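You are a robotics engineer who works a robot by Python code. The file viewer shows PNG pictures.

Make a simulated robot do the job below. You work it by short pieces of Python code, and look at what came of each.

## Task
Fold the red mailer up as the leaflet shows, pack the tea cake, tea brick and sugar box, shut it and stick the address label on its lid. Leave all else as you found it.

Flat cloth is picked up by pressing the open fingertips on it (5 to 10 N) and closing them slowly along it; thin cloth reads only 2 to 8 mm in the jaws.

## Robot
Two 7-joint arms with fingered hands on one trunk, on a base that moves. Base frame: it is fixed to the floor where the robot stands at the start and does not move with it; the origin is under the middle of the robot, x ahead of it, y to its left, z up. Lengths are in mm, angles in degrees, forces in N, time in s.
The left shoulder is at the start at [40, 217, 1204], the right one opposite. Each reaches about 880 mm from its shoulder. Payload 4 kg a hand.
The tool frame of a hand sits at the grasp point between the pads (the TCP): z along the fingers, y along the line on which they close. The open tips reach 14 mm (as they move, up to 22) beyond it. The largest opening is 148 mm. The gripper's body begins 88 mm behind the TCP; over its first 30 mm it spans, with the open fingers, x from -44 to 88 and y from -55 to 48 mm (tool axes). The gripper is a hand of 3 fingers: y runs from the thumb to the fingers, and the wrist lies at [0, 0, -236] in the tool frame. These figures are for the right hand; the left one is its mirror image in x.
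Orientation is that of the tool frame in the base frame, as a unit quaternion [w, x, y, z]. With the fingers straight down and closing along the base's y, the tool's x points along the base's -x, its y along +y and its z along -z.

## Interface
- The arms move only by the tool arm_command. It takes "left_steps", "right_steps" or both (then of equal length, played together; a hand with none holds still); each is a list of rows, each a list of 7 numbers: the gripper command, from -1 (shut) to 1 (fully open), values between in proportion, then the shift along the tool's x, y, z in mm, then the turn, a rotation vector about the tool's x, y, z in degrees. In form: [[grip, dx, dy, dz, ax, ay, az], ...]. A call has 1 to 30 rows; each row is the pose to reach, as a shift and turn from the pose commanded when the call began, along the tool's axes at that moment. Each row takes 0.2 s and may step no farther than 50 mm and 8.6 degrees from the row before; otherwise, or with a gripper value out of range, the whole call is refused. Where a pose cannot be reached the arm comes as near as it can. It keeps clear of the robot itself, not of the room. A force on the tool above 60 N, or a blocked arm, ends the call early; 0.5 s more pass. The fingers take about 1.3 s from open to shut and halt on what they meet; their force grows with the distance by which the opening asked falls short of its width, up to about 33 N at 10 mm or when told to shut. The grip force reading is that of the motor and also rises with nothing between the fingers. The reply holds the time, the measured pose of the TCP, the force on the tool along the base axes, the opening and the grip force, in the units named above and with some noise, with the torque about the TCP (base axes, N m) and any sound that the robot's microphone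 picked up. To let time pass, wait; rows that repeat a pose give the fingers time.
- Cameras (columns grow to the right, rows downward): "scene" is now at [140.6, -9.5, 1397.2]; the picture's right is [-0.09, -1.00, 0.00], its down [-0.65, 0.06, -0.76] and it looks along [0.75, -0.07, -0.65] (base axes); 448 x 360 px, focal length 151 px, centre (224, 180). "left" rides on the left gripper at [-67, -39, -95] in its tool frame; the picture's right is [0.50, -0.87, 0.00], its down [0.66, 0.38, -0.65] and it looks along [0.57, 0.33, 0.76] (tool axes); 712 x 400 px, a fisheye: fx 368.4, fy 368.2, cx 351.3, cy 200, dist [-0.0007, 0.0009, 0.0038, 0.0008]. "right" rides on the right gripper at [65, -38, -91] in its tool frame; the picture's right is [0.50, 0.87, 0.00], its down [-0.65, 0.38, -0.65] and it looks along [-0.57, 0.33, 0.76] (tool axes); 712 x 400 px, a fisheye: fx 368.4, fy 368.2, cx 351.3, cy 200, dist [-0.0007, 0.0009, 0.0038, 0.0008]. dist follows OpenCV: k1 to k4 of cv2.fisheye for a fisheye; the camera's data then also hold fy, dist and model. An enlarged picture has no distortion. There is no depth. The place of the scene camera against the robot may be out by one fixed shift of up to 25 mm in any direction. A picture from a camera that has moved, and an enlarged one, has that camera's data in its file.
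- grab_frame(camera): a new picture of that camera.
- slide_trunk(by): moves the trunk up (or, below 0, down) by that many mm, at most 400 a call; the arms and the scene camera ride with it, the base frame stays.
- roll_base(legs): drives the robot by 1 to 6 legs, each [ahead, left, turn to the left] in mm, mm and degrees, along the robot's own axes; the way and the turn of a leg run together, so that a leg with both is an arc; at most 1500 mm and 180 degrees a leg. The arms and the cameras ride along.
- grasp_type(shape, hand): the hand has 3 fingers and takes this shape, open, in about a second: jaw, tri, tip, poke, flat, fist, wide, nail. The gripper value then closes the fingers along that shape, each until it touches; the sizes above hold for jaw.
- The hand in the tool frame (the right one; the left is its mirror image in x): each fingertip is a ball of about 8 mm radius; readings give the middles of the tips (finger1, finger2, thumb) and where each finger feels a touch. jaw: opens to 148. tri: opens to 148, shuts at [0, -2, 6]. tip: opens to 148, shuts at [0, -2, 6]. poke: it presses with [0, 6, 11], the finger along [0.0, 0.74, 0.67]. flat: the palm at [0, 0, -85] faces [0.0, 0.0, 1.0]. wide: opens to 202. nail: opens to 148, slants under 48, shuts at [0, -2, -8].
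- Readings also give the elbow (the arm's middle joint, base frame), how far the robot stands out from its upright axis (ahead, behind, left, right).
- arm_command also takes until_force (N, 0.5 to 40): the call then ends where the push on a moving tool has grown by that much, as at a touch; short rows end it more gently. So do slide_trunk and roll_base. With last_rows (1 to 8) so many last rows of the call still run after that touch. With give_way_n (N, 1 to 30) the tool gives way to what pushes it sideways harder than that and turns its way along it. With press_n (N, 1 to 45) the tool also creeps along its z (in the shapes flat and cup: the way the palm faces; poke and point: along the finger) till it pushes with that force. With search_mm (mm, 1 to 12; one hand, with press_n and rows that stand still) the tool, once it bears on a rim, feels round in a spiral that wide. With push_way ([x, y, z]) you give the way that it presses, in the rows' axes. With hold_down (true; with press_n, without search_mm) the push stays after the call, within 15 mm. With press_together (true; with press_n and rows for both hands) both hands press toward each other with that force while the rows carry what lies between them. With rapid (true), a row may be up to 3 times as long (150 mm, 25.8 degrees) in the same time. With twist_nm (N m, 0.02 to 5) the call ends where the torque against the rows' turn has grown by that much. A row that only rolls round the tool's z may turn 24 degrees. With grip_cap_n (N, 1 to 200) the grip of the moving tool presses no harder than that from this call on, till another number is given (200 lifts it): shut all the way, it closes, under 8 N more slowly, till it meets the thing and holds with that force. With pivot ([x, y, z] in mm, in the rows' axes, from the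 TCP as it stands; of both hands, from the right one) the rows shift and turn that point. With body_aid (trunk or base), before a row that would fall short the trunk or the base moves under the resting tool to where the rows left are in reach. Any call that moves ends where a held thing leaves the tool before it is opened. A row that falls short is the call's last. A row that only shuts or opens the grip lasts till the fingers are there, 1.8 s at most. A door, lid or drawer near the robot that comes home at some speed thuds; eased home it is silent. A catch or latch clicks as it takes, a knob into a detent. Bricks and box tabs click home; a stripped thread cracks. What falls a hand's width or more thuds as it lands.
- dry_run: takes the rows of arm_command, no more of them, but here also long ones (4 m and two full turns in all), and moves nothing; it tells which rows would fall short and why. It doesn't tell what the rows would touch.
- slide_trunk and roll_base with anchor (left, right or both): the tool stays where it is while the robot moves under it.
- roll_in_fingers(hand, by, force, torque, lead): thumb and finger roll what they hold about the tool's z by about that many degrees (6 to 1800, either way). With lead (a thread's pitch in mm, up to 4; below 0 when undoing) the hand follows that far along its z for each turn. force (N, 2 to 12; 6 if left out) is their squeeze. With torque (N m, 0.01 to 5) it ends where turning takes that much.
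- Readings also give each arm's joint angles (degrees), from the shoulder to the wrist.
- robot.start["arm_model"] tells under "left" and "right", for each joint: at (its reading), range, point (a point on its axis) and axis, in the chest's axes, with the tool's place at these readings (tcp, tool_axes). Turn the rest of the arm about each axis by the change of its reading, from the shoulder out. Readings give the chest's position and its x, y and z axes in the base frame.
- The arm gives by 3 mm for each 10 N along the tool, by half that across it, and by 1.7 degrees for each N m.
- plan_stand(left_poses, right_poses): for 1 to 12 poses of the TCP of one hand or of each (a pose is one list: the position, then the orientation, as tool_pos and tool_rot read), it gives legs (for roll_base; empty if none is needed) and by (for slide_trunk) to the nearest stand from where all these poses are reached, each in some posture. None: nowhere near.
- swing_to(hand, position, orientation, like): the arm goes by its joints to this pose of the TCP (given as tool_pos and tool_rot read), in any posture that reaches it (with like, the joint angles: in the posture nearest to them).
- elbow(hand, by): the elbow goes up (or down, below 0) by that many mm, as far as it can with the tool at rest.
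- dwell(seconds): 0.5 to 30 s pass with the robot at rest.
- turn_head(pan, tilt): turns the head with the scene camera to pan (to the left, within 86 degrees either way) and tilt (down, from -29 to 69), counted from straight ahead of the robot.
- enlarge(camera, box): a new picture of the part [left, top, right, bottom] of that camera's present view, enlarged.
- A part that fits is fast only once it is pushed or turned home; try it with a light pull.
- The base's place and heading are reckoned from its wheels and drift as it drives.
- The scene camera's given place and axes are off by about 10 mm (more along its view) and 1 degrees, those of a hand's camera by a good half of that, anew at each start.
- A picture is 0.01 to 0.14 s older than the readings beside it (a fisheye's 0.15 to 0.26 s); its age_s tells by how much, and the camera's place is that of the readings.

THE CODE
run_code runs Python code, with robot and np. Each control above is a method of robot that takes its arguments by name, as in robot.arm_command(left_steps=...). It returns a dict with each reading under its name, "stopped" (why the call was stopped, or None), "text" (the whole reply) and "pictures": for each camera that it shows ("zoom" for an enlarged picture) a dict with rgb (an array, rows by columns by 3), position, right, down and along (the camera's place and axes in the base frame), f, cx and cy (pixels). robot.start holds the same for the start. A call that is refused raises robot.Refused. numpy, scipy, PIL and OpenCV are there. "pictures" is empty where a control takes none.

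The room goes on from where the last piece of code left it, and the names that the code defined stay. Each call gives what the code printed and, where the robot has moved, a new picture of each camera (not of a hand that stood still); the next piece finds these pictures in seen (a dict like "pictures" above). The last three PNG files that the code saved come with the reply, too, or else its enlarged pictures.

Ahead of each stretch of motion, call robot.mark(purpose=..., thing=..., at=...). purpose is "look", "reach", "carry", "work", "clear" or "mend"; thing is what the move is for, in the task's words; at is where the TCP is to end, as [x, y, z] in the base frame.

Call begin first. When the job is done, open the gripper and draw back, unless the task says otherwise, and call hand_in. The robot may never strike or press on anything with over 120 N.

Request:
begin()

```text
The code runs in /workdir/runs/start0.
clock: 0.0
left_tool_pos: [381.2, 243.5, 1010.4]
left_tool_rot: [0.0, 0.001, 1.0, 0.0]
left_wrist_force: [0.7, -0.4, -0.2]
left_wrist_torque: [0.01, -0.01, -0.01]
left_width: 148.0
left_gripper_force: 0.0
left_shape: jaw
left_fingertips: [[-71.4, 41.4, 6.2], [71.2, 41.0, 5.6], [-0.1, -82.1, 5.4]]
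left_joint angles: [86.4, 55.0, -75.7, 129.1, -128.1, 124.5, -59.2]
left_elbow: [271.0, 501.2, 1198.6]
right_tool_pos: [417.8, -173.2, 1003.2]
right_tool_rot: [0.0, 0.0, 1.0, 0.001]
right_wrist_force: [-1.3, 0.4, 0.0]
right_wrist_torque: [0.01, 0.01, 0.0]
right_width: 147.8
right_gripper_force: 0.1
right_shape: jaw
right_fingertips: [[71.2, 40.9, 5.4], [-70.9, 42.0, 5.6], [-0.2, -82.2, 5.9]]
right_joint angles: [86.1, 41.5, -77.3, 121.0, -131.1, 124.6, 125.7]
right_elbow: [332.4, -439.4, 1192.7]
trunk travel left (down, up): [-375.0, 131.0]
robot x, y, heading: [2.2, 2.1, -0.3]
stands out: [500.0, 276.0, 569.0, 506.0]
chest position: [5.2, 0.3, 1203.3]
chest axes: [[1.0, 0.0, -0.0042], [0.0, 1.0, -0.0003], [0.0042, 0.0003, 1.0]]
head pan, tilt: [-5.0, 40.5]
at 0 s; pictures: scene, right, left
```

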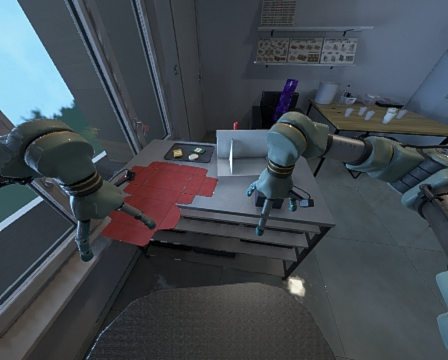

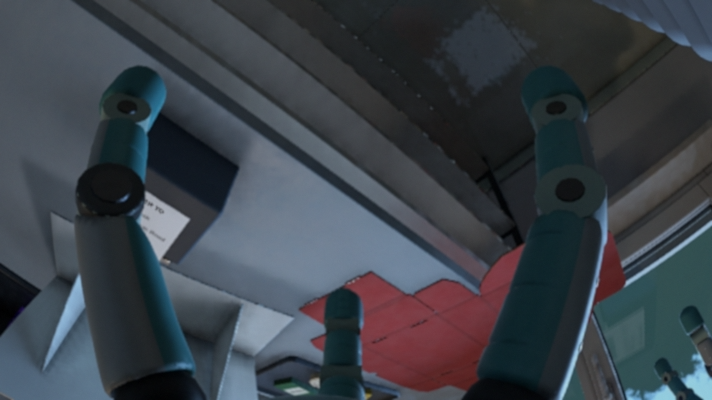

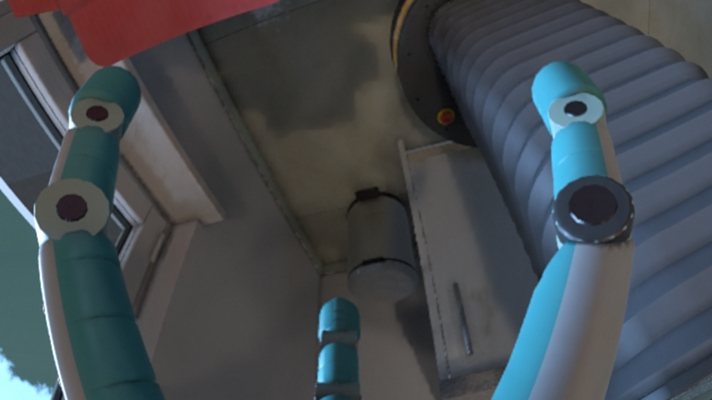

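```python
print(robot.start.keys())
for k,v in robot.start['pictures'].items():
    print(k,{a:(b if a!='rgb' else b.shape) for a,b in v.items()})
print(robot.start['arm_model'])
r=robot.enlarge(camera='scene',box=[245,0,375,75])
r=robot.enlarge(camera='scene',box=[95,130,245,255])
r=robot.enlarge(camera='scene',box=[200,110,345,235])
print(r['text'])
```

```text
dict_keys(['stopped', 'text', 'clock', 'left_tool_pos', 'left_tool_rot', 'left_wrist_force', 'left_wrist_torque', 'left_width', 'left_gripper_force', 'left_shape', 'left_fingertips', 'left_joint angles', 'left_elbow', 'right_tool_pos', 'right_tool_rot', 'right_wrist_force', 'right_wrist_torque', 'right_width', 'right_gripper_force', 'right_shape', 'right_fingertips', 'right_joint angles', 'right_elbow', 'trunk travel left (down, up)', 'robot x, y, heading', 'stands out', 'chest position', 'chest axes', 'head pan, tilt', 'pictures', 'arm_model'])
scene {'position': array([ 140.6,   -9.5, 1397.2]), 'right': array([-8.650e-02, -9.963e-01,  7.000e-04]), 'down': array([-0.6505,  0.0559, -0.7574]), 'along': array([ 0.7546, -0.0659, -0.6529]), 'f': 151.1, 'cx': 224.0, 'cy': 180.0, 'age_s': 0.048, 'rgb': (360, 448, 3)}
right {'position': array([ 351.4, -211.2, 1094.6]), 'right': array([-5.003e-01,  8.659e-01, -5.000e-04]), 'down': array([0.6559, 0.3795, 0.6525]), 'along': array([ 0.5652,  0.3261, -0.7577]), 'f': 368.4, 'cx': 351.3, 'cy': 200.0, 'fy': 368.2, 'dist': array([-0.0007,  0.0009,  0.0038,  0.0008]), 'model': 'fisheye', 'age_s': 0.248, 'rgb': (400, 712, 3)}
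left {'position': array([ 446.5,  205.3, 1105.8]), 'right': array([-5.002e-01, -8.659e-01,  6.000e-04]), 'down': array([-0.6543,  0.3784,  0.6548]), 'along': array([-0.5672,  0.3271, -0.7558]), 'f': 368.4, 'cx': 351.3, 'cy': 200.0, 'fy': 368.2, 'dist': array([-0.0007,  0.0009,  0.0038,  0.0008]), 'model': 'fisheye', 'age_s': 0.172, 'rgb': (400, 712, 3)}
{'left': {'at': [86.39, 55.04, -75.65, 129.13, -128.11, 124.53, -59.24], 'range': [[-66.0, 170.0], [-23.0, 147.0], [-147.0, 147.0], [2.0, 144.0], [-164.0, 164.0], [-164.0, 164.0], [-172.0, 172.0]], 'point': [[35.0, 146.0, 1.0], [35.0, 216.2, 1.0], [97.7, 306.0, -2.6], [268.2, 498.8, -5.1], [320.4, 423.1, 13.6], [370.5, 244.0, 47.0], [370.9, 244.1, -8.0]], 'axis': [[0.0, -1.0, -0.0003], [0.0588, -0.0003, 0.9983], [-0.5721, -0.8195, 0.0334], [0.1458, -0.1417, -0.9791], [-0.2651, 0.9479, -0.1766], [0.4389, 0.7442, 0.5035], [-0.0072, -0.0002, 1.0]], 'slides': [False, False, False, False, False, False, False], 'tcp': [372.2, 244.1, -188.7], 'tool_axes': [[-1.0, -0.0004, -0.0072], [-0.0004, 1.0, 0.0002], [0.0072, 0.0002, -1.0]]}, 'right': {'at': [86.08, 41.48, -77.32, 120.96, -131.09, 124.58, 125.74], 'range': [[-66.0, 170.0], [-23.0, 147.0], [-147.0, 147.0], [2.0, 144.0], [-164.0, 164.0], [-164.0, 164.0], [-172.0, 172.0]], 'point': [[35.0, -146.8, 0.9], [35.0, -217.0, 0.9], [116.9, -289.5, -4.4], [327.9, -436.9, -11.4], [373.4, -356.6, 5.9], [407.4, -173.9, 39.4], [407.8, -173.9, -15.6]], 'axis': [[0.0, -1.0, -0.0003], [-0.0642, 0.0003, -0.9979], [0.7477, -0.6623, -0.0483], [-0.0824, -0.1648, 0.9829], [0.1804, 0.9675, 0.1773], [-0.5025, 0.703, -0.5033], [0.0072, 0.0006, -1.0]], 'slides': [False, False, False, False, False, False, False], 'tcp': [409.1, -173.8, -196.3], 'tool_axes': [[-1.0, -0.0003, -0.0072], [-0.0004, 1.0, 0.0006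], [0.0072, 0.0006, -1.0]]}}
2.88 times; it has an f, cx and cy of its own
at 0 s; pictures: 002_zoom.png, 003_zoom.png, 004_zoom.png
```

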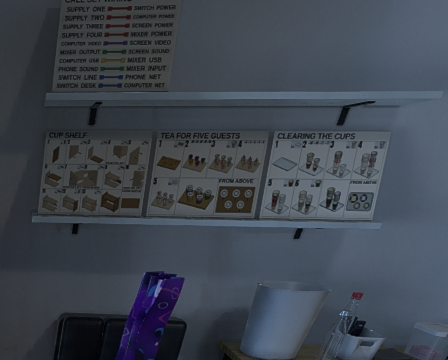

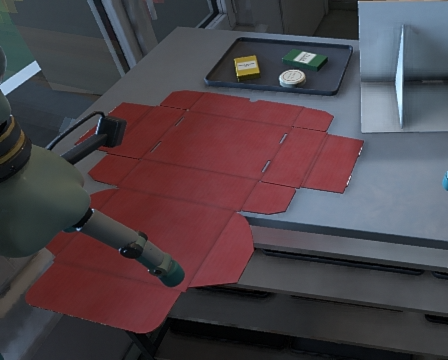

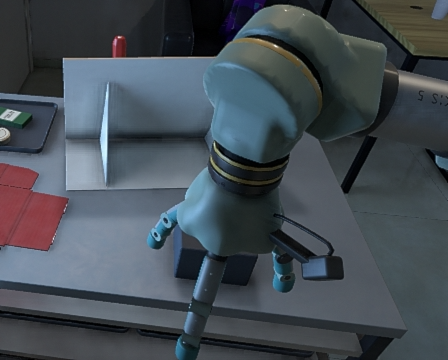

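```python
r=robot.enlarge(camera='scene',box=[205,110,280,185])
r=robot.enlarge(camera='scene',box=[155,125,230,175])
r=robot.enlarge(camera='right',box=[0,100,300,400])
print(r['text'])
```

```text
1.27 times; it has an f, cx and cy of its own
at 0 s; pictures: 005_zoom.png, 006_zoom.png, 007_zoom.png
```

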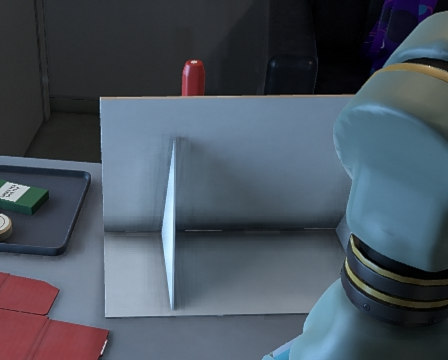

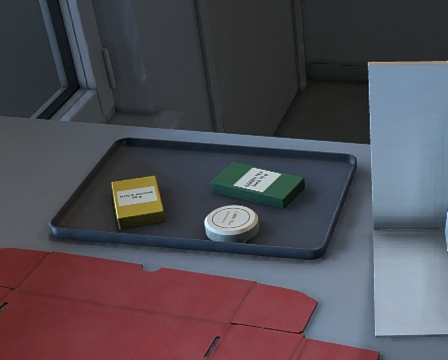

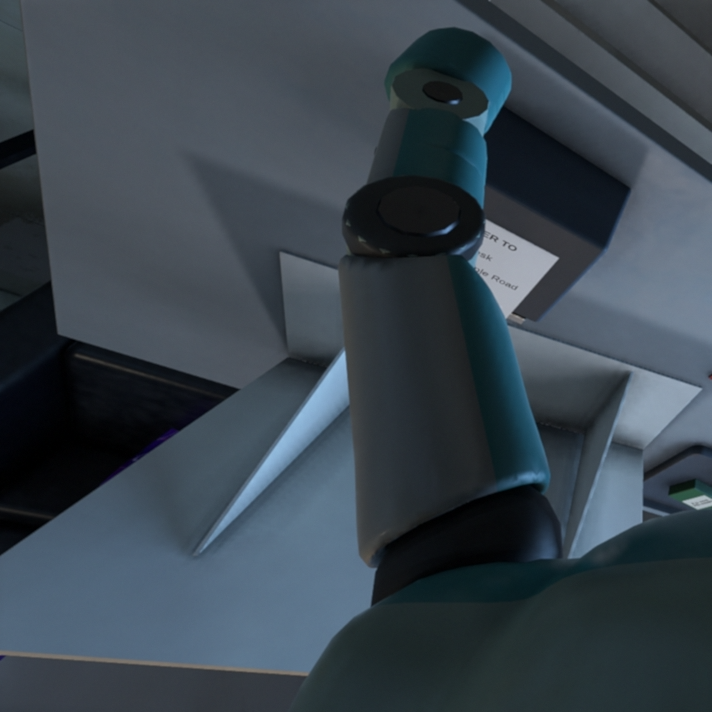

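```python
r=robot.enlarge(camera='scene',box=[0,0,224,180])
r=robot.enlarge(camera='scene',box=[224,0,448,180])
r=robot.enlarge(camera='scene',box=[245,0,320,40])
print(r['text'])
```

```text
5.97 times; it has an f, cx and cy of its own
at 0 s; pictures: 008_zoom.png, 009_zoom.png, 010_zoom.png
```

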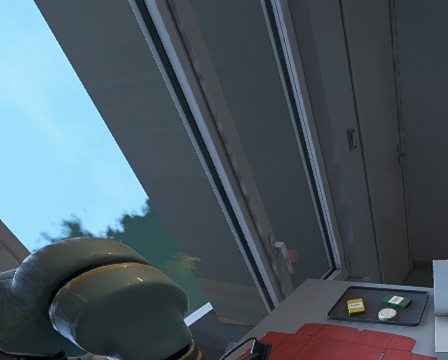

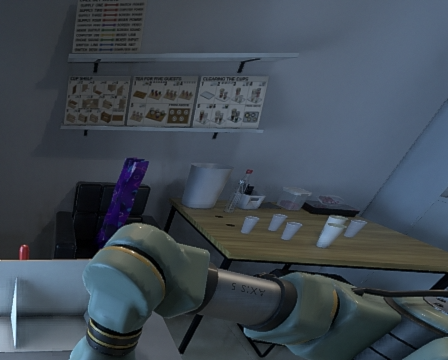

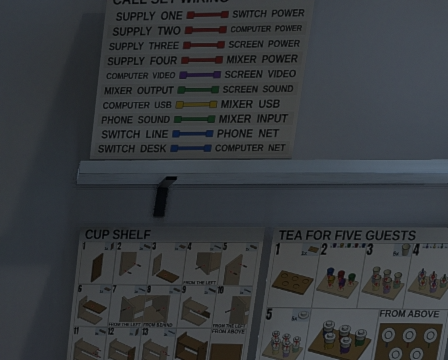

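```python
import numpy as np, cv2
from PIL import Image
from scipy.spatial.transform import Rotation as Rot
np.set_printoptions(precision=1,suppress=True,linewidth=150)
def ray(p,u,v):
    fx=p['f'];fy=p.get('fy',fx)
    x=(u-p['cx'])/fx;y=(v-p['cy'])/fy
    if p.get('model')=='fisheye':
        td=np.hypot(x,y);k=p['dist'];t=td
        for i in range(10):
            t=td/(1+k[0]*t**2+k[1]*t**4+k[2]*t**6+k[3]*t**8)
        s=np.sin(t)/max(td,1e-9);d=np.array([x*s,y*s,np.cos(t)])
    else: d=np.array([x,y,1.]);d/=np.linalg.norm(d)
    D=d[0]*np.array(p['right'])+d[1]*np.array(p['down'])+d[2]*np.array(p['along'])
    return np.array(p['position'],float),D/np.linalg.norm(D)
def proj(p,X):
    d=np.array(X,float)-p['position'];c=np.array([d@p['right'],d@p['down'],d@p['along']])
    fx=p['f'];fy=p.get('fy',fx)
    if p.get('model')=='fisheye':
        r=np.hypot(c[0],c[1]);t=np.arctan2(r,c[2]);k=p['dist']
        td=t*(1+k[0]*t**2+k[1]*t**4+k[2]*t**6+k[3]*t**8)
        return np.array([p['cx']+fx*td*c[0]/r,p['cy']+fy*td*c[1]/r])
    return np.array([p['cx']+fx*c[0]/c[2],p['cy']+fy*c[1]/c[2]])
def onz(p,u,v,z):
    o,d=ray(p,u,v);return o+d*(z-o[2])/d[2]
def tri(*obs):
    A=np.zeros((3,3));b=np.zeros(3)
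    R=[ray(*o) for o in obs]
    for o,d in R:
        M=np.eye(3)-np.outer(d,d);A+=M;b+=M@o
    X=np.linalg.solve(A,b)
    return X,[round(float(np.linalg.norm(np.cross(X-o,d))),1) for o,d in R]
def zoom(cam,box):
    return robot.enlarge(camera=cam,box=[int(b) for b in box])['pictures']['zoom']
def save(p,name,scale=2,gamma=0.7):
    a=p['rgb'] if isinstance(p,dict) else p
    a=(255*(a/255.)**gamma).astype(np.uint8)
    im=Image.fromarray(a);im=im.resize((int(im.width*scale),int(im.height*scale)),Image.BICUBIC);im.save(name)
S0=robot.start['pictures']
z1=zoom('scene',[205,110,280,185])
z2=zoom('right',[0,100,300,400])
z3=zoom('right',[260,220,640,400])
z4=zoom('scene',[140,155,230,230])
save(z3,'a.png',1.5);save(z4,'b.png',2)
print(tri((z1,105,317),(z2,702,387)))
print(tri((z1,174,308),(z2,629,372)))
```

```text
(array([875.9, -29.6, 780.5]), [13.4, 13.4])
(array([ 888.1, -122. ,  780.7]), [13.0, 13.0])
at 0 s; pictures: a.png, b.png
```

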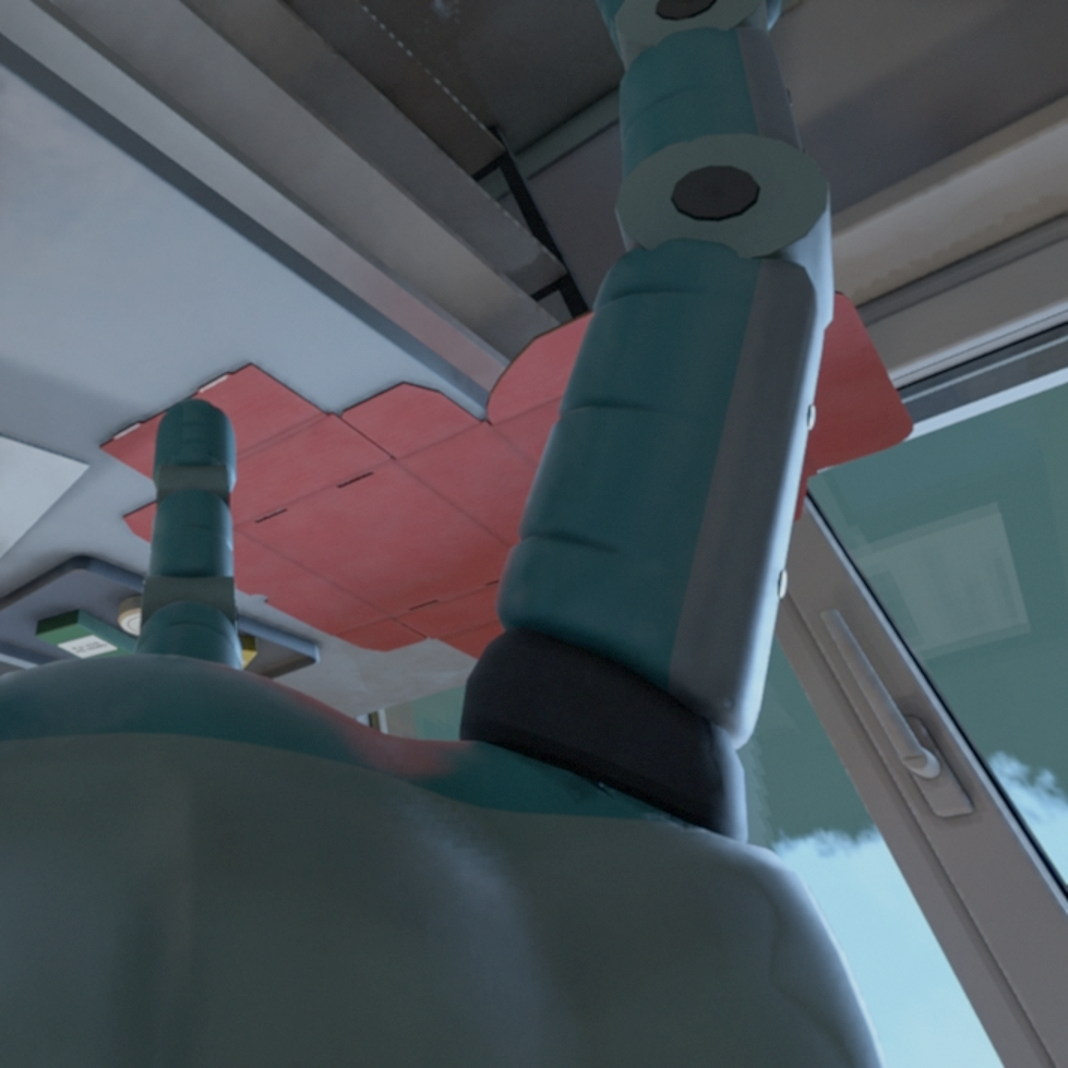

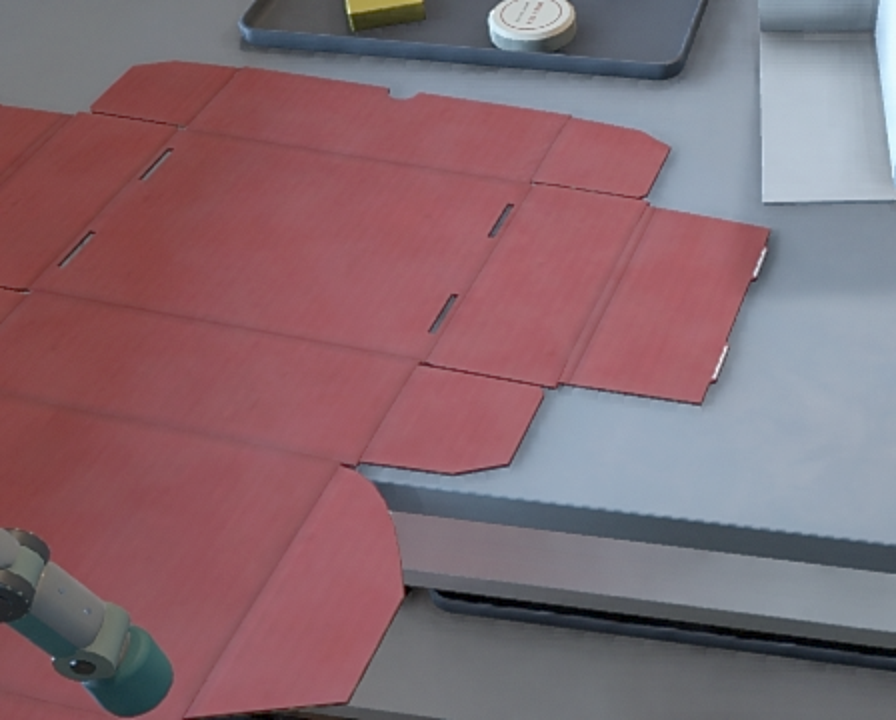

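```python
robot.mark(purpose='look',thing='leaflet',at=[418,-173,1003])
r=robot.turn_head(pan=-25,tilt=10)
print(r['text'])
p=robot.grab_frame(camera='scene')['pictures']['scene']
save(p,'a.png',2.5,0.6)
```

```text
clock: 1.4
left_tool_pos: [381.4, 244.0, 1010.0]
left_tool_rot: [0.0, 0.001, 1.0, 0.0]
left_wrist_force: [-0.4, -0.3, 0.3]
left_wrist_torque: [0.01, 0.0, -0.01]
left_width: 148.0
left_gripper_force: 0.1
left_shape: jaw
left_fingertips: [[-71.4, 41.4, 6.2], [71.2, 41.0, 5.6], [-0.1, -82.1, 5.4]]
left_joint angles: [86.4, 55.1, -75.7, 129.0, -128.1, 124.5, -59.4]
left_elbow: [271.0, 501.2, 1198.6]
right_tool_pos: [418.0, -172.8, 1003.0]
right_tool_rot: [0.0, 0.0, 1.0, 0.001]
right_wrist_force: [0.6, 0.5, 0.8]
right_wrist_torque: [0.0, 0.01, 0.01]
right_width: 147.8
right_gripper_force: 0.0
right_shape: jaw
right_fingertips: [[71.2, 40.9, 5.4], [-70.9, 42.0, 5.6], [-0.2, -82.2, 5.9]]
right_joint angles: [86.1, 41.4, -77.4, 120.9, -131.1, 124.6, 125.7]
right_elbow: [332.4, -439.4, 1192.7]
trunk travel left (down, up): [-375.0, 131.0]
robot x, y, heading: [2.2, 2.1, -0.3]
stands out: [500.0, 276.0, 569.0, 505.0]
chest position: [5.3, 0.3, 1203.3]
chest axes: [[1.0, 0.0, -0.0042], [0.0, 1.0, -0.0003], [0.0042, 0.0003, 1.0]]
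head pan, tilt: [-25.1, 10.1]
at 1 s; pictures: scene, a.png
```

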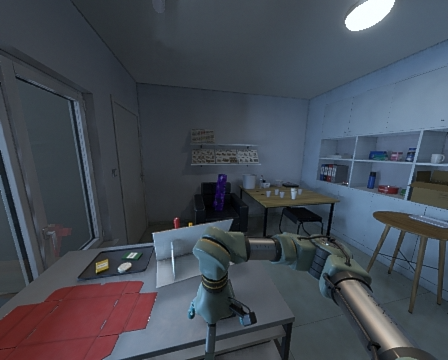

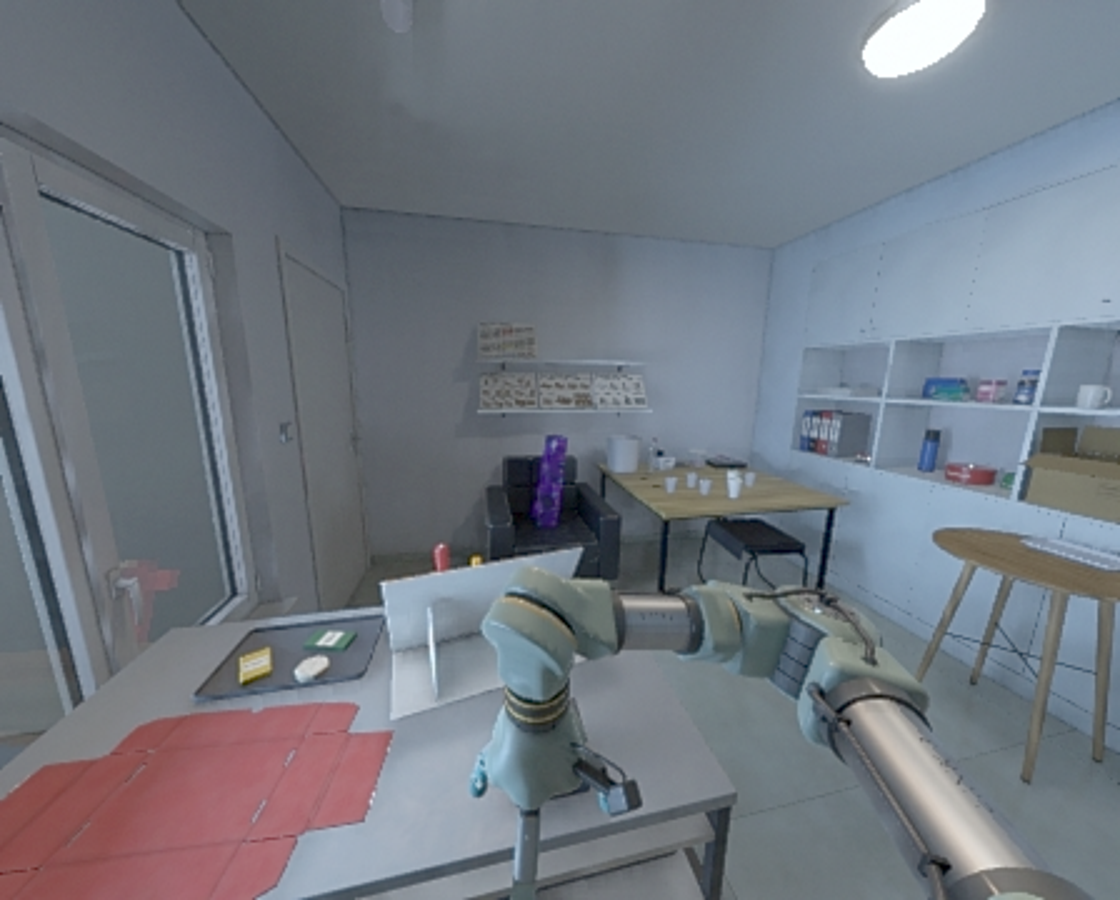

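```python
P1=seen['scene']
s0=S0['scene'];r0=S0['right']
# triangulate blank points
pairs={'sideflap near corner':((702,403),(251,363)),'sideflap far corner':((769,229),(101,447)),'back ear corner':((509,465),(404,382)),'base nearR':((422,363),(395,458)),'lid R':((358,465),(488,421)),'base farR':((531,183),(234,527)),'front earR':((669,146),(123,517)),'base farL':((183,128),(392,617))}
for k,(a,b) in pairs.items():
    print(k,tri((z4,a[0]/2,a[1]/2),(z3,b[0]/1.5,b[1]/1.5)))
for Z in (750,780):
  print(Z)
  for k,uv in {'tableNR':(335,225),'tableFL':(153,140),'tableFR':(304,155),'traynl':(164,159),'traynr':(209,163),'stand nl':(217,177),'lid tip':(147,245),'lidtipL':(100,235)}.items():
    print(k,onz(s0,*uv,Z))
a=zoom('scene',[140,200,260,320]);save(a,'a.png',2)
b=zoom('scene',[0,230,190,360]);save(b,'b.png',2)
```

```text
sideflap near corner (array([692.6,  10.8, 788.7]), [11.7, 11.7])
sideflap far corner (array([844.2, -32.9, 784. ]), [13.1, 13.1])
back ear corner (array([658.8, 115. , 786.7]), [11.0, 11.0])
base nearR (array([739.5, 171.9, 786.3]), [12.2, 12.2])
lid R (array([662.5, 195.1, 789.4]), [11.6, 11.6])
base farR (array([902.9, 122.4, 784.4]), [14.1, 14.1])
front earR (array([941.9,  31.6, 780.7]), [13.9, 13.9])
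base farL (array([986.8, 368.4, 784.1]), [13.8, 13.8])
750
tableNR [ 507.2 -585.3  750. ]
tableFL [1523.6  544.4  750. ]
tableFR [1142.8 -749.3  750. ]
traynl [1179.3  370.8  750. ]
traynr [1094.   21.  750.]
stand nl [923.4 -30.7 750. ]
lid tip [483.6 298.4 750. ]
lidtipL [550.7 528.3 750. ]
780
tableNR [ 490.2 -558.6  780. ]
tableFL [1459.5  518.7  780. ]
tableFR [1096.4 -715.   780. ]
traynl [1131.2  353.2  780. ]
traynr [1049.8   19.5  780. ]
stand nl [887.1 -29.7 780. ]
lid tip [467.7 284.2 780. ]
lidtipL [531.7 503.3 780. ]
at 1 s; pictures: a.png, b.png
```

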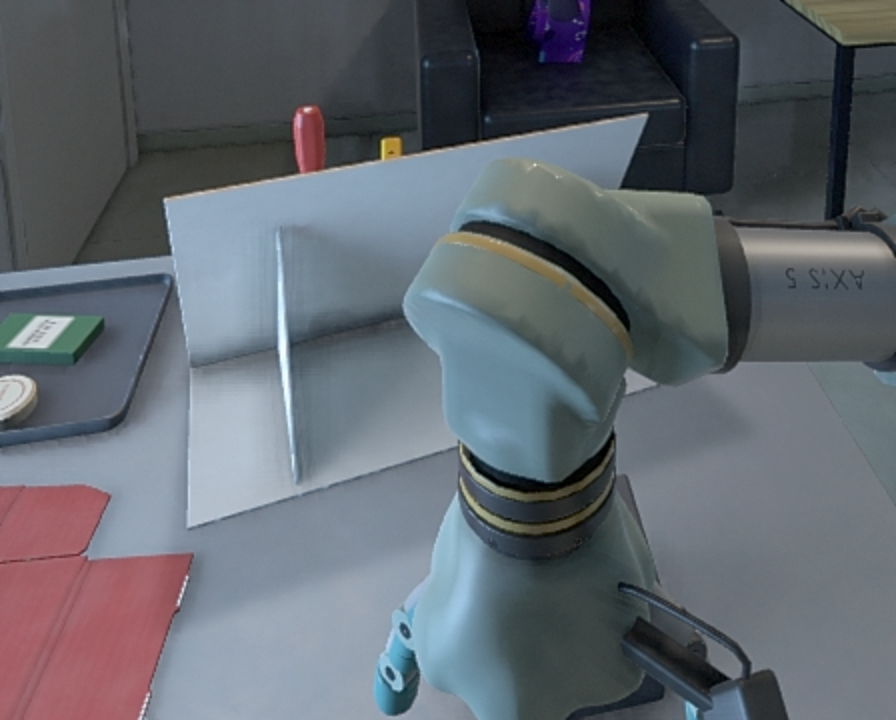

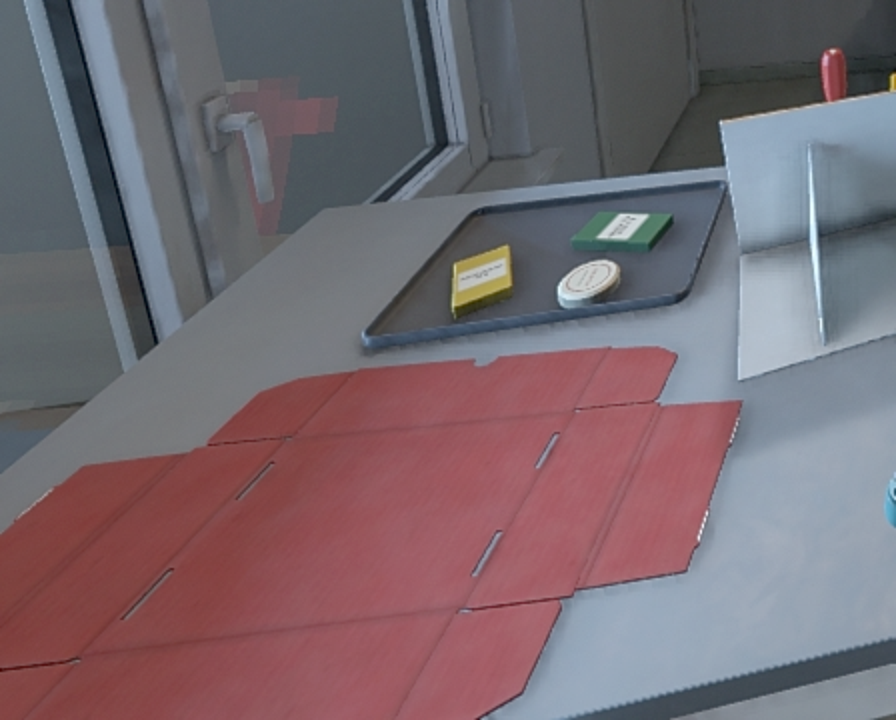

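```python
Z=782
print('base nl',onz(z1,105,317,Z),'foot L',onz(z1,104,233,Z),'gusset foot',onz(z1,174,308,Z), 'foot mid',onz(z1,335,229,Z))
print('a: base nl',onz(a,188/2,526/2,Z),'foot L',onz(a,190/2,366/2,Z),'base nr',onz(a,655/2,386/2,Z))
print('r: base nl',onz(z2,702,387,Z),'nr',onz(z2,280,251,Z),'foot R',onz(z2,289,358,Z),'foot L',onz(z2,644,448,Z))
print('top R',tri((a,648/2,114/2),(z2,0,654)))
for zz in (900,950,1000):
    print(zz,onz(a,165/2,199/2,zz),onz(a,648/2,114/2,zz))
# top edge through right cam
for zz in (900,950,1000):
    print(zz,onz(z2,0,654,zz),onz(z2,305,675,zz))
# room
for k,uv in {'wall corner far-left':(375/2.5,556/2.5),'door foot':(325/2.5,606/2.5),'armchair L':(490/2.5,600/2.5),'arm R':(618/2.5,580/2.5),'stool leg':(918/2.5,682/2.5),'stool leg2':(1027/2.5,780/2.5),'table leg':(662/2.5,600/2.5)}.items():
    print(k,onz(P1,*uv,0))
l0=S0['left']
save(l0,'a.png',2,0.7)
save(s0,'b.png',3,0.6)
```

```text
base nl [893.9 -34.7 782. ] foot L [1100.1  -44.5  782. ] gusset foot [ 905.2 -129.2  782. ] foot mid [1080.7 -405.8  782. ]
a: base nl [892.8 -25.3 782. ] foot L [1103.   -32.4  782. ] base nr [ 868.7 -467.1  782. ]
r: base nl [850.2 -31.4 782. ] nr [ 832.6 -458.5  782. ] foot R [1031.1 -466.3  782. ] foot L [1043.8  -37.4  782. ]
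top R (array([ 919.1, -455.9, 1053.8]), [24.7, 24.7])
900 [1254.8  -17.7  900. ] [1219.4 -647.9  900. ]
950 [1156.6  -21.   950. ] [1124.3 -595.4  950. ]
1000 [1058.4  -24.4 1000. ] [1029.3 -543.  1000. ]
900 [ 2635.4 -1095.    900. ] [2695.2 -472.5  900. ]
950 [2048.6 -867.9  950. ] [2093.  -405.4  950. ]
1000 [1461.7 -640.8 1000. ] [1490.8 -338.2 1000. ]
wall corner far-left [3526.7   95.9    0. ]
door foot [2860.8  386.     0. ]
armchair L [2470.6 -620.7    0. ]
arm R [ 2325.8 -1558.5     0. ]
stool leg [  875.8 -2361.8     0. ]
stool leg2 [  463.7 -2137.3     0. ]
table leg [ 1978. -1683.     0.]
at 1 s; pictures: a.png, b.png
```

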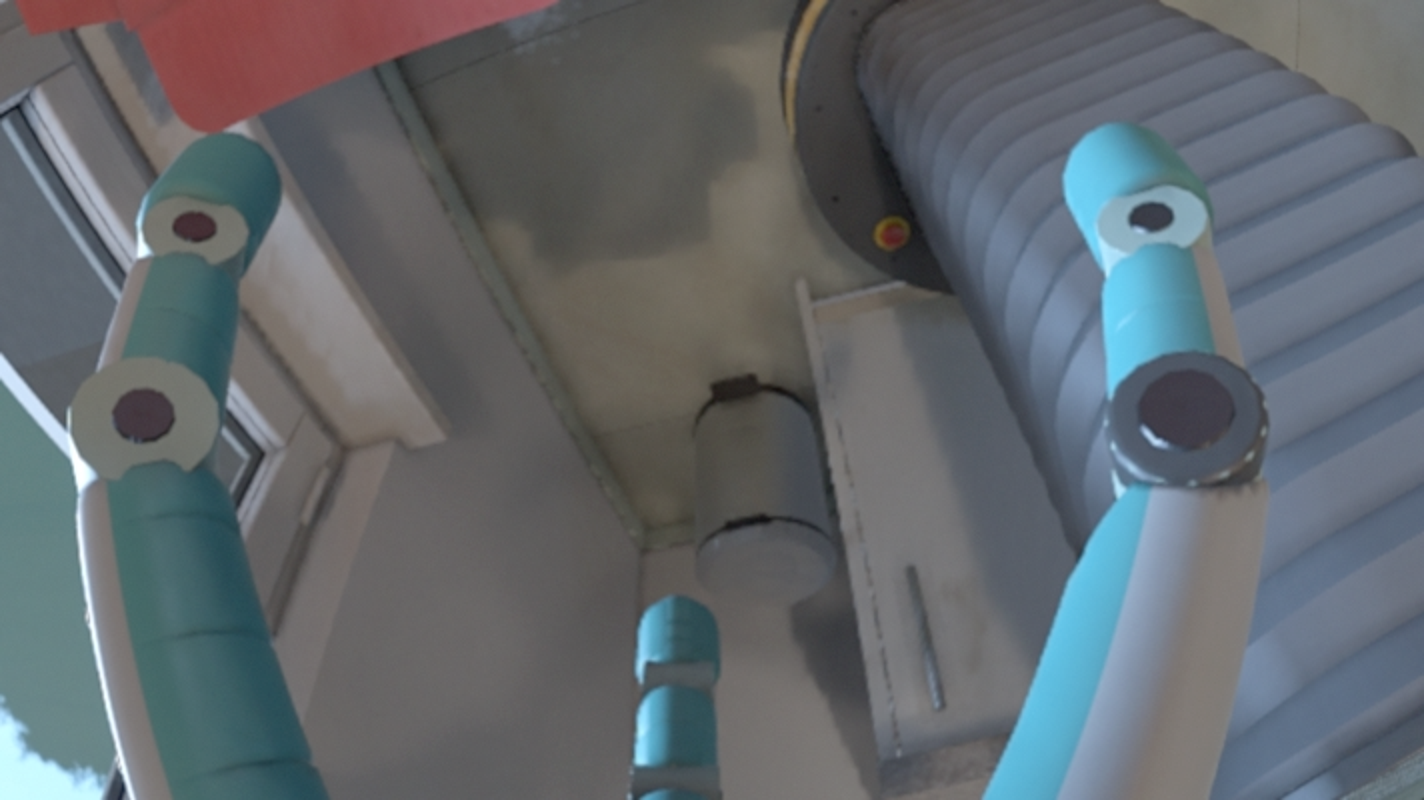

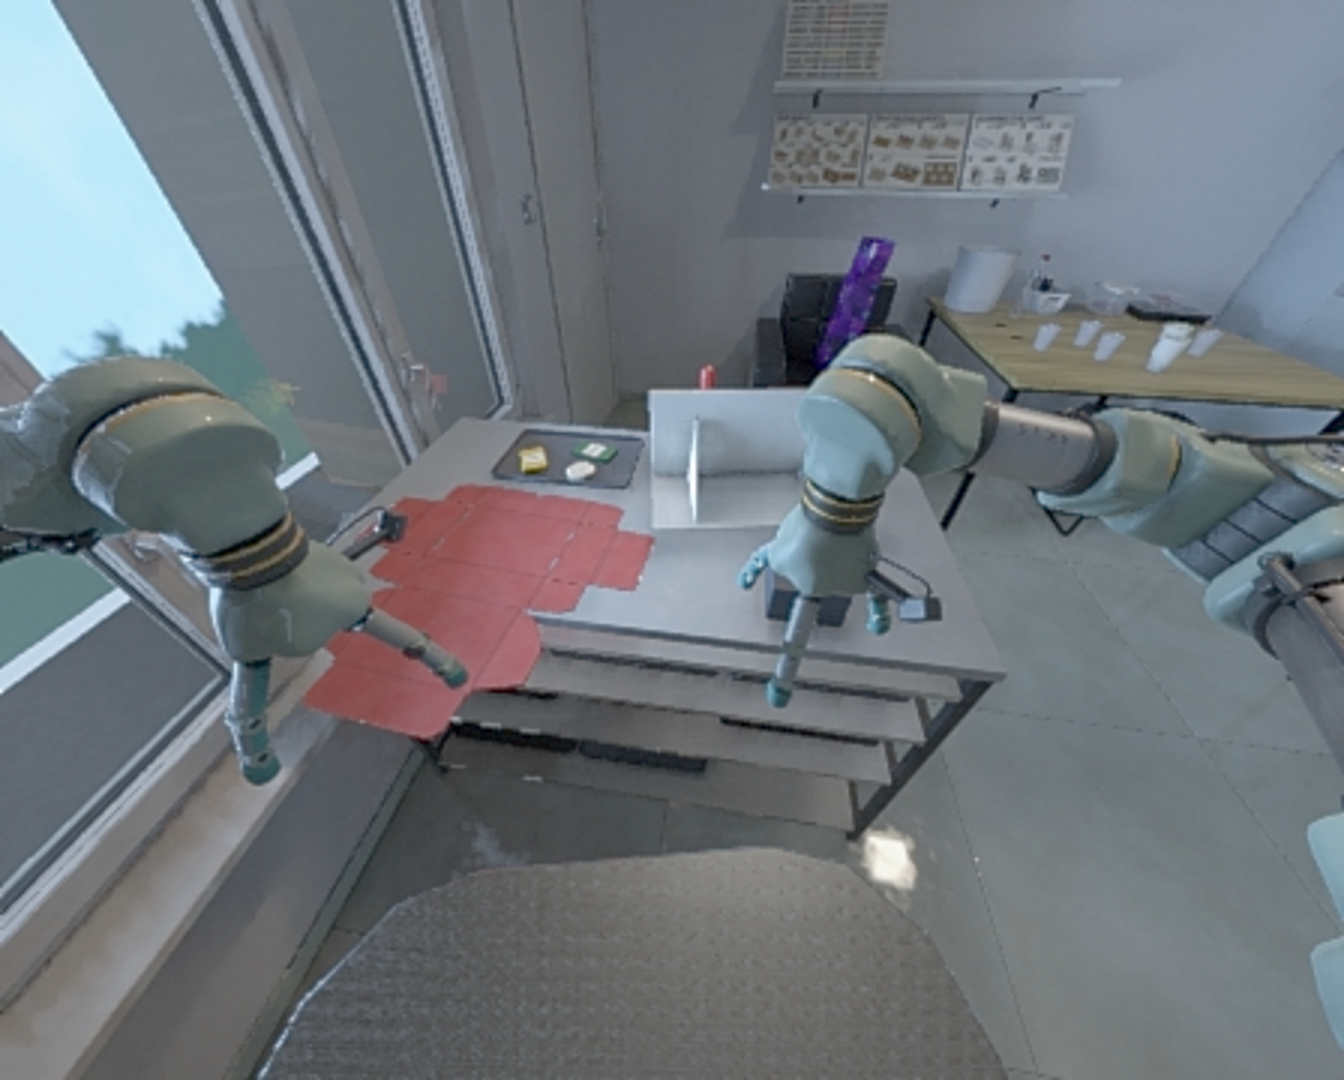

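```python
print('floor/wall',onz(l0,395/2,62/2,0),onz(l0,642/2,545/2,0),onz(s0,420/3,752/3,0),onz(s0,290/3,970/3,0))
print('sill end',onz(l0,446/2,440/2,500),onz(l0,262/2,125/2,500), onz(s0,330/3,715/3,500),onz(s0,60/3,1070/3,500))
for zz in (400,500,600,700): print(zz,onz(l0,446/2,440/2,zz),onz(l0,262/2,125/2,zz), onz(s0,330/3,715/3,zz),onz(s0,60/3,1070/3,zz))
print('table leg foot',onz(s0,850/3,838/3,0),onz(s0,443/3,772/3,0))
print('lid tip L',tri((l0,205/2,132/2),(s0,305/3,705/3)))
print('table edge',[onz(s0,u/3,v/3,782) for u,v in ((1005,677),(545,620),(463,418),(375,495))])
print('table edge r0',[onz(r0,u,v,782) for u,v in ((60,0),(480,287),(300,175))])
print('base',onz(l0,785/2,80/2,250),onz(l0,810/2,190/2,250))
h=zoom('scene',[20,190,90,290]);save(h,'a.png',2)
print('handle',tri((P1,122/2.5,575/2.5),(s0,413/3,370/3)))
```

```text
floor/wall [465.7 750.5   0. ] [-714.7 1046.     0. ] [831.9 703.5   0. ] [354.9 832.4   0. ]
sill end [ 90.5 764.2 500. ] [497.4 655.5 500. ] [680.1 661.5 500. ] [205.2 774.1 500. ]
400 [ 31.7 856.5 400. ] [505.8 729.8 400. ] [740.2 736.3 400. ] [212.4 861.5 400. ]
500 [ 90.5 764.2 500. ] [497.4 655.5 500. ] [680.1 661.5 500. ] [205.2 774.1 500. ]
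600 [149.2 672.  600. ] [489.  581.2 600. ] [620.  586.7 600. ] [198.  686.8 600. ]
700 [208.  579.7 700. ] [480.6 506.9 700. ] [559.8 511.9 700. ] [190.8 599.5 700. ]
table leg foot [ 496.4 -520.     0. ] [765.3 616.    0. ]
lid tip L (array([485.6, 432.2, 847. ]), [6.9, 6.9])
table edge [array([ 485.8, -554.6,  782. ]), array([659.8, 164.9, 782. ]), array([1467.9,  508.5,  782. ]), array([1072.5,  609.1,  782. ])]
table edge r0 [array([ 503.6, -452.6,  782. ]), array([637.8, 180.1, 782. ]), array([ 581.5, -141.6,  782. ])]
base [186.7 243.  250. ] [ 41.2 281.6 250. ]
handle (array([1956.9,  833.6,  765.3]), [10.8, 10.8])
at 1 s; pictures: a.png
```

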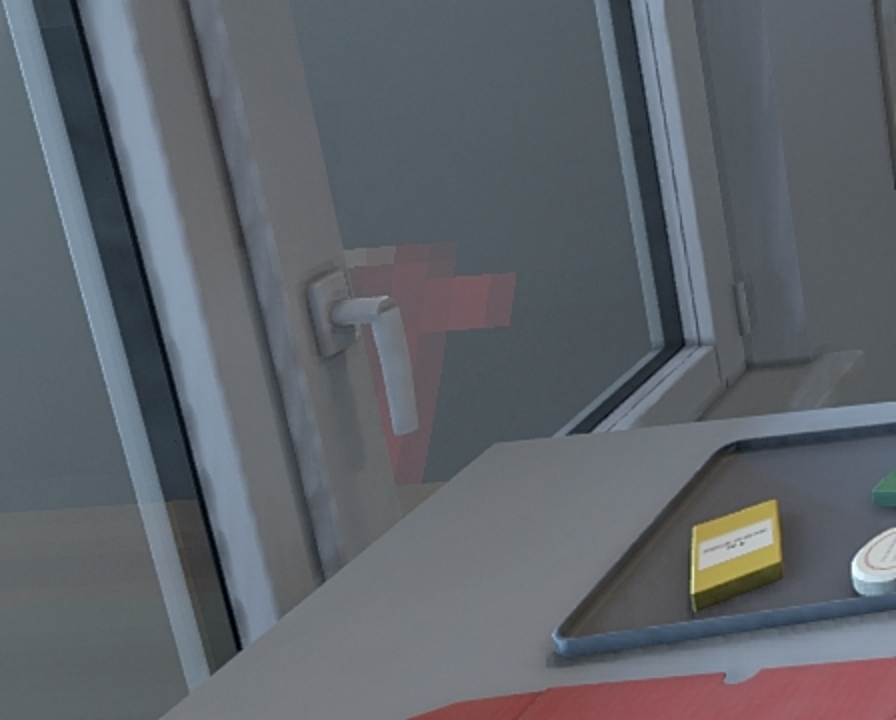

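```python
for u,v in ((860,60),(890,170),(940,270),(1010,420),(1075,550),(1160,5),(1300,85),(1410,145),(785,80),(810,190)):
    o,d=ray(l0,u/2,v/2);o2=o[:2]-[2,2];t=-(o2@d[:2])/(d[:2]@d[:2]);X=o+t*d
    print((u,v),np.linalg.norm(X[:2]-2).round(),X)
TH=np.radians(-13.5);U=np.array([np.cos(TH),np.sin(TH),0]);V=np.array([-np.sin(TH),np.cos(TH),0])
def uv(X):return np.array([X@U,X@V,X[2]])
def topview(p,z,u0,u1,v0,v1,s=1.5,O=np.zeros(3),U=U,V=V):
    us=np.arange(u1,u0,-1/s);vs=np.arange(v1,v0,-1/s)
    X=O+us[:,None,None]*U+vs[None,:,None]*V;X[...,2]=z
    d=X-p['position'];c=np.stack([d@p['right'],d@p['down'],d@p['along']],-1)
    fx=p['f'];fy=p.get('fy',fx)
    if p.get('model')=='fisheye':
        r=np.hypot(c[...,0],c[...,1]);t=np.arctan2(r,c[...,2]);k=p['dist'];td=t*(1+k[0]*t**2+k[1]*t**4+k[2]*t**6+k[3]*t**8)
        mx=p['cx']+fx*td*c[...,0]/r;my=p['cy']+fy*td*c[...,1]/r
    else:
        mx=p['cx']+fx*c[...,0]/c[...,2];my=p['cy']+fy*c[...,1]/c[...,2];mx[c[...,2]<=0]=-10
    return cv2.remap(p['rgb'],mx.astype(np.float32),my.astype(np.float32),cv2.INTER_CUBIC)
def grid(im,u0,u1,v0,v1,s,step=100):
    im=(255*(im/255.)**0.7).astype(np.uint8).copy()
    for u in np.arange(np.ceil(u0/step)*step,u1,step):
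        y=int((u1-u)*s);cv2.line(im,(0,y),(im.shape[1],y),(255,255,0),1);cv2.putText(im,str(int(u)),(2,y-2),0,0.4,(255,255,0))
    for v in np.arange(np.ceil(v0/step)*step,v1,step):
        x=int((v1-v)*s);cv2.line(im,(x,0),(x,im.shape[0]),(255,255,0),1);cv2.putText(im,str(int(v)),(x+2,12),0,0.4,(255,255,0))
    return im
im=topview(s0,782,250,1400,-500,950,0.8);Image.fromarray(grid(im,250,1400,-500,950,0.8)).save('a.png')
```

```text
(860, 60) 117.0 [ -19.8  116.5 -329.6]
(890, 170) 175.0 [ -9.1 176.3 193.8]
(940, 270) 178.0 [ -8.1 179.3 457.7]
(1010, 420) 178.0 [ -8.1 179.5 691.3]
(1075, 550) 170.0 [-10.6 171.4 827.4]
(1160, 5) 219.0 [ 172.4 -135.2  459.2]
(1300, 85) 212.0 [ 164.8 -133.4  670.5]
(1410, 145) 217.0 [ 170.4 -134.7  788.3]
(785, 80) 265.0 [  40.1  264.3 -233. ]
(810, 190) 282.0 [ 54.2 279.2 277.3]
at 1 s; pictures: a.png
```

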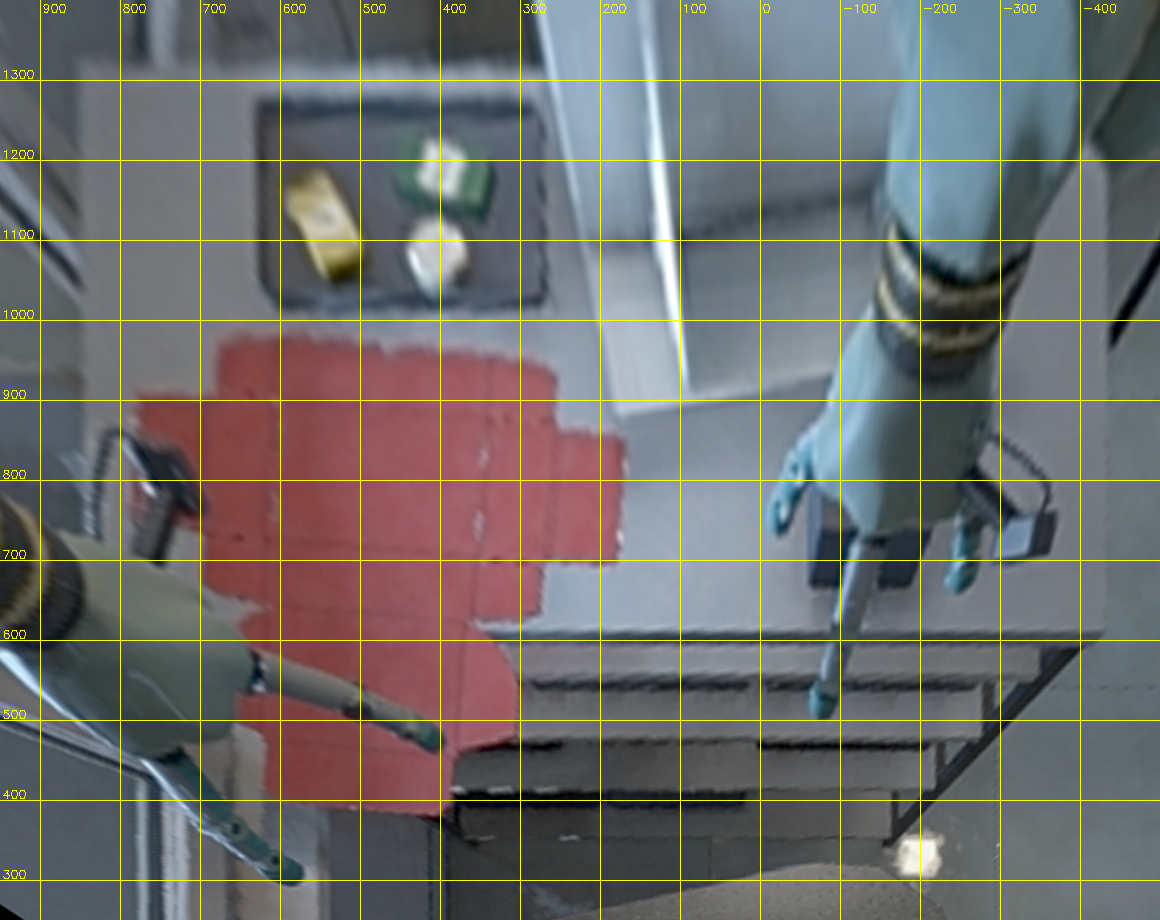

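```python
from scipy.spatial.transform import Slerp
def q2R(q):return Rot.from_quat([q[1],q[2],q[3],q[0]]).as_matrix()
def R2q(R):
    q=Rot.from_matrix(R).as_quat();return [float(q[3]),float(q[0]),float(q[1]),float(q[2])]
ST={'r':robot.start}
GR={'left':1.0,'right':1.0}
def upd(r):
    if 'left_tool_pos' in r: ST['r']=r
    return r
def pose(h):
    r=ST['r'];return np.array(r[h+'_tool_pos'],float),q2R(r[h+'_tool_rot'])
def unit(a):a=np.array(a,float);return a/np.linalg.norm(a)
def frame(z,y):
    z=unit(z);y=np.array(y,float);y=unit(y-z*(y@z));return np.stack([np.cross(y,z),y,z],1)
def rot(axis,deg):return Rot.from_rotvec(unit(axis)*np.radians(deg)).as_matrix()
CAMOFF={'right':np.array([65,-38,-91.]),'left':np.array([-67,-39,-95.])}
upd(robot.dry_run(right_steps=[[1,0,0,0,0,0,0]]))
# viewing pose
zt=np.array([np.cos(np.radians(62)),0,-np.sin(np.radians(62))])
up=np.array([np.sin(np.radians(62)),0,np.cos(np.radians(62))])
c=unit([65,-38,0]);Mt=np.stack([c,np.cross([0,0,1],c),[0,0,1]],1);Mb=np.stack([up,np.cross(zt,up),zt],1)
Rv=Mb@Mt.T
Pv=np.array([1060,-220,1330])-Rv@CAMOFF['right']
print(Pv,Rv.round(2).tolist(),Pv-236*zt)
r=robot.plan_stand(right_poses=[list(map(float,Pv))+R2q(Rv)])
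print(r['text'])
print(robot.dry_run(right_steps=[[1,0,0,-50,0,0,-100]])['text'])
```

```text
[1036.2 -220.  1214.3] [[0.76, -0.45, 0.47], [-0.5, -0.86, 0.0], [0.41, -0.24, -0.88]] [ 925.4 -220.  1422.7]
legs: [[300.0, 75.0, 0.0], [0.0, 0.0, 30.0]]
by: 100.0
every row is in reach
right fingertips at the last pose, as now bent (base frame): [[388.0, -250.0, 1048.0], [364.0, -111.0, 1048.0], [497.0, -159.0, 1048.0]]
at 1 s; pictures: scene
```

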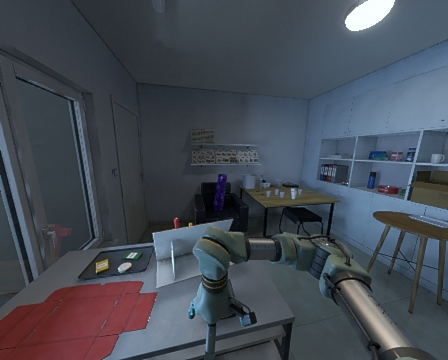

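```python
from scipy.optimize import least_squares
AM=robot.start['arm_model']
def fk(h,q,chest=None):
    m=AM[h];R=np.eye(3);t=np.zeros(3);pts=[]
    for i in range(7):
        p=np.array(m['point'][i]);a=unit(m['axis'][i]);pts.append(R@p+t)
        Ri=Rot.from_rotvec(a*np.radians(q[i]-m['at'][i])).as_matrix()
        t=R@(p-Ri@p)+t;R=R@Ri
    P=R@np.array(m['tcp'])+t;Rt=R@np.array(m['tool_axes']).T
    if chest is not None:
        cp,cR=chest;P=cp+cR@P;Rt=cR@Rt;pts=[cp+cR@x for x in pts]
    return P,Rt,pts
def chest_now():
    r=ST['r'];return np.array(r['chest position'],float),np.array(r['chest axes'],float).T
def chest_at(x,y,hd,z):
    R=rot([0,0,1],hd);return np.array([x,y,z])+R@[3,0,0],R
def ik(h,P,R,chest,q0,w=0.02):
    lo,hi=np.array(AM[h]['range']).T;q0=np.clip(np.array(q0,float),lo+2.1,hi-2.1)
    def f(q):
        p,r,_=fk(h,q,chest);return np.r_[p-P,np.degrees(Rot.from_matrix(r@R.T).as_rotvec())*3,w*(q-q0)]
    s=least_squares(f,q0,bounds=(lo+2,hi-2),max_nfev=60);e=f(s.x)
    return s.x,np.linalg.norm(e[:3]),np.linalg.norm(e[3:6])/3
upd(robot.start)
for h in ('left','right'):print(fk(h,robot.start[h+'_joint angles'],chest_now())[0],pose(h)[0])
qr=np.array(robot.start['right_joint angles']);q0=qr.copy();q0[6]-=150
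for hd in (0,10,15):
  for P in (Pv,Pv+[-20,30,-30]):
    print(hd,ik('right',P,Rv,chest_at(298,42,hd,1325),q0))
```

```text
[ 376.7  244.2 1012.8] [ 381.2  243.5 1010.4]
[ 413.4 -173.7 1005.6] [ 417.8 -173.2 1003.2]
0 (array([  94. ,   27.5,  -77.5,   55.2, -136.4,   94.6,  -61.1]), np.float64(0.018323956107495303), np.float64(0.007556148133151929))
0 (array([  90.6,   29.3,  -77.7,   66.1, -139.6,   94.8,  -51.9]), np.float64(0.01234188201668366), np.float64(0.004618947424330828))
10 (array([  93.4,   44.8,  -77.2,   70. , -138.9,   98.7,  -55.9]), np.float64(0.010382094596844896), np.float64(0.004293716411498413))
10 (array([  89.8,   45.6,  -77.1,   79. , -141.6,   98.5,  -47.4]), np.float64(0.007404268113578634), np.float64(0.002664552566035191))
15 (array([  93.2,   53. ,  -76.8,   75.8, -139.8,  100.4,  -54.3]), np.float64(0.008259787498926056), np.float64(0.003455343166073516))
15 (array([  89.2,   53.6,  -76.5,   84.4, -142.1,   99.9,  -45.9]), np.float64(0.005889085236432213), np.float64(0.002114159844953534))
at 1 s; pictures: none, as the robot has not moved
```

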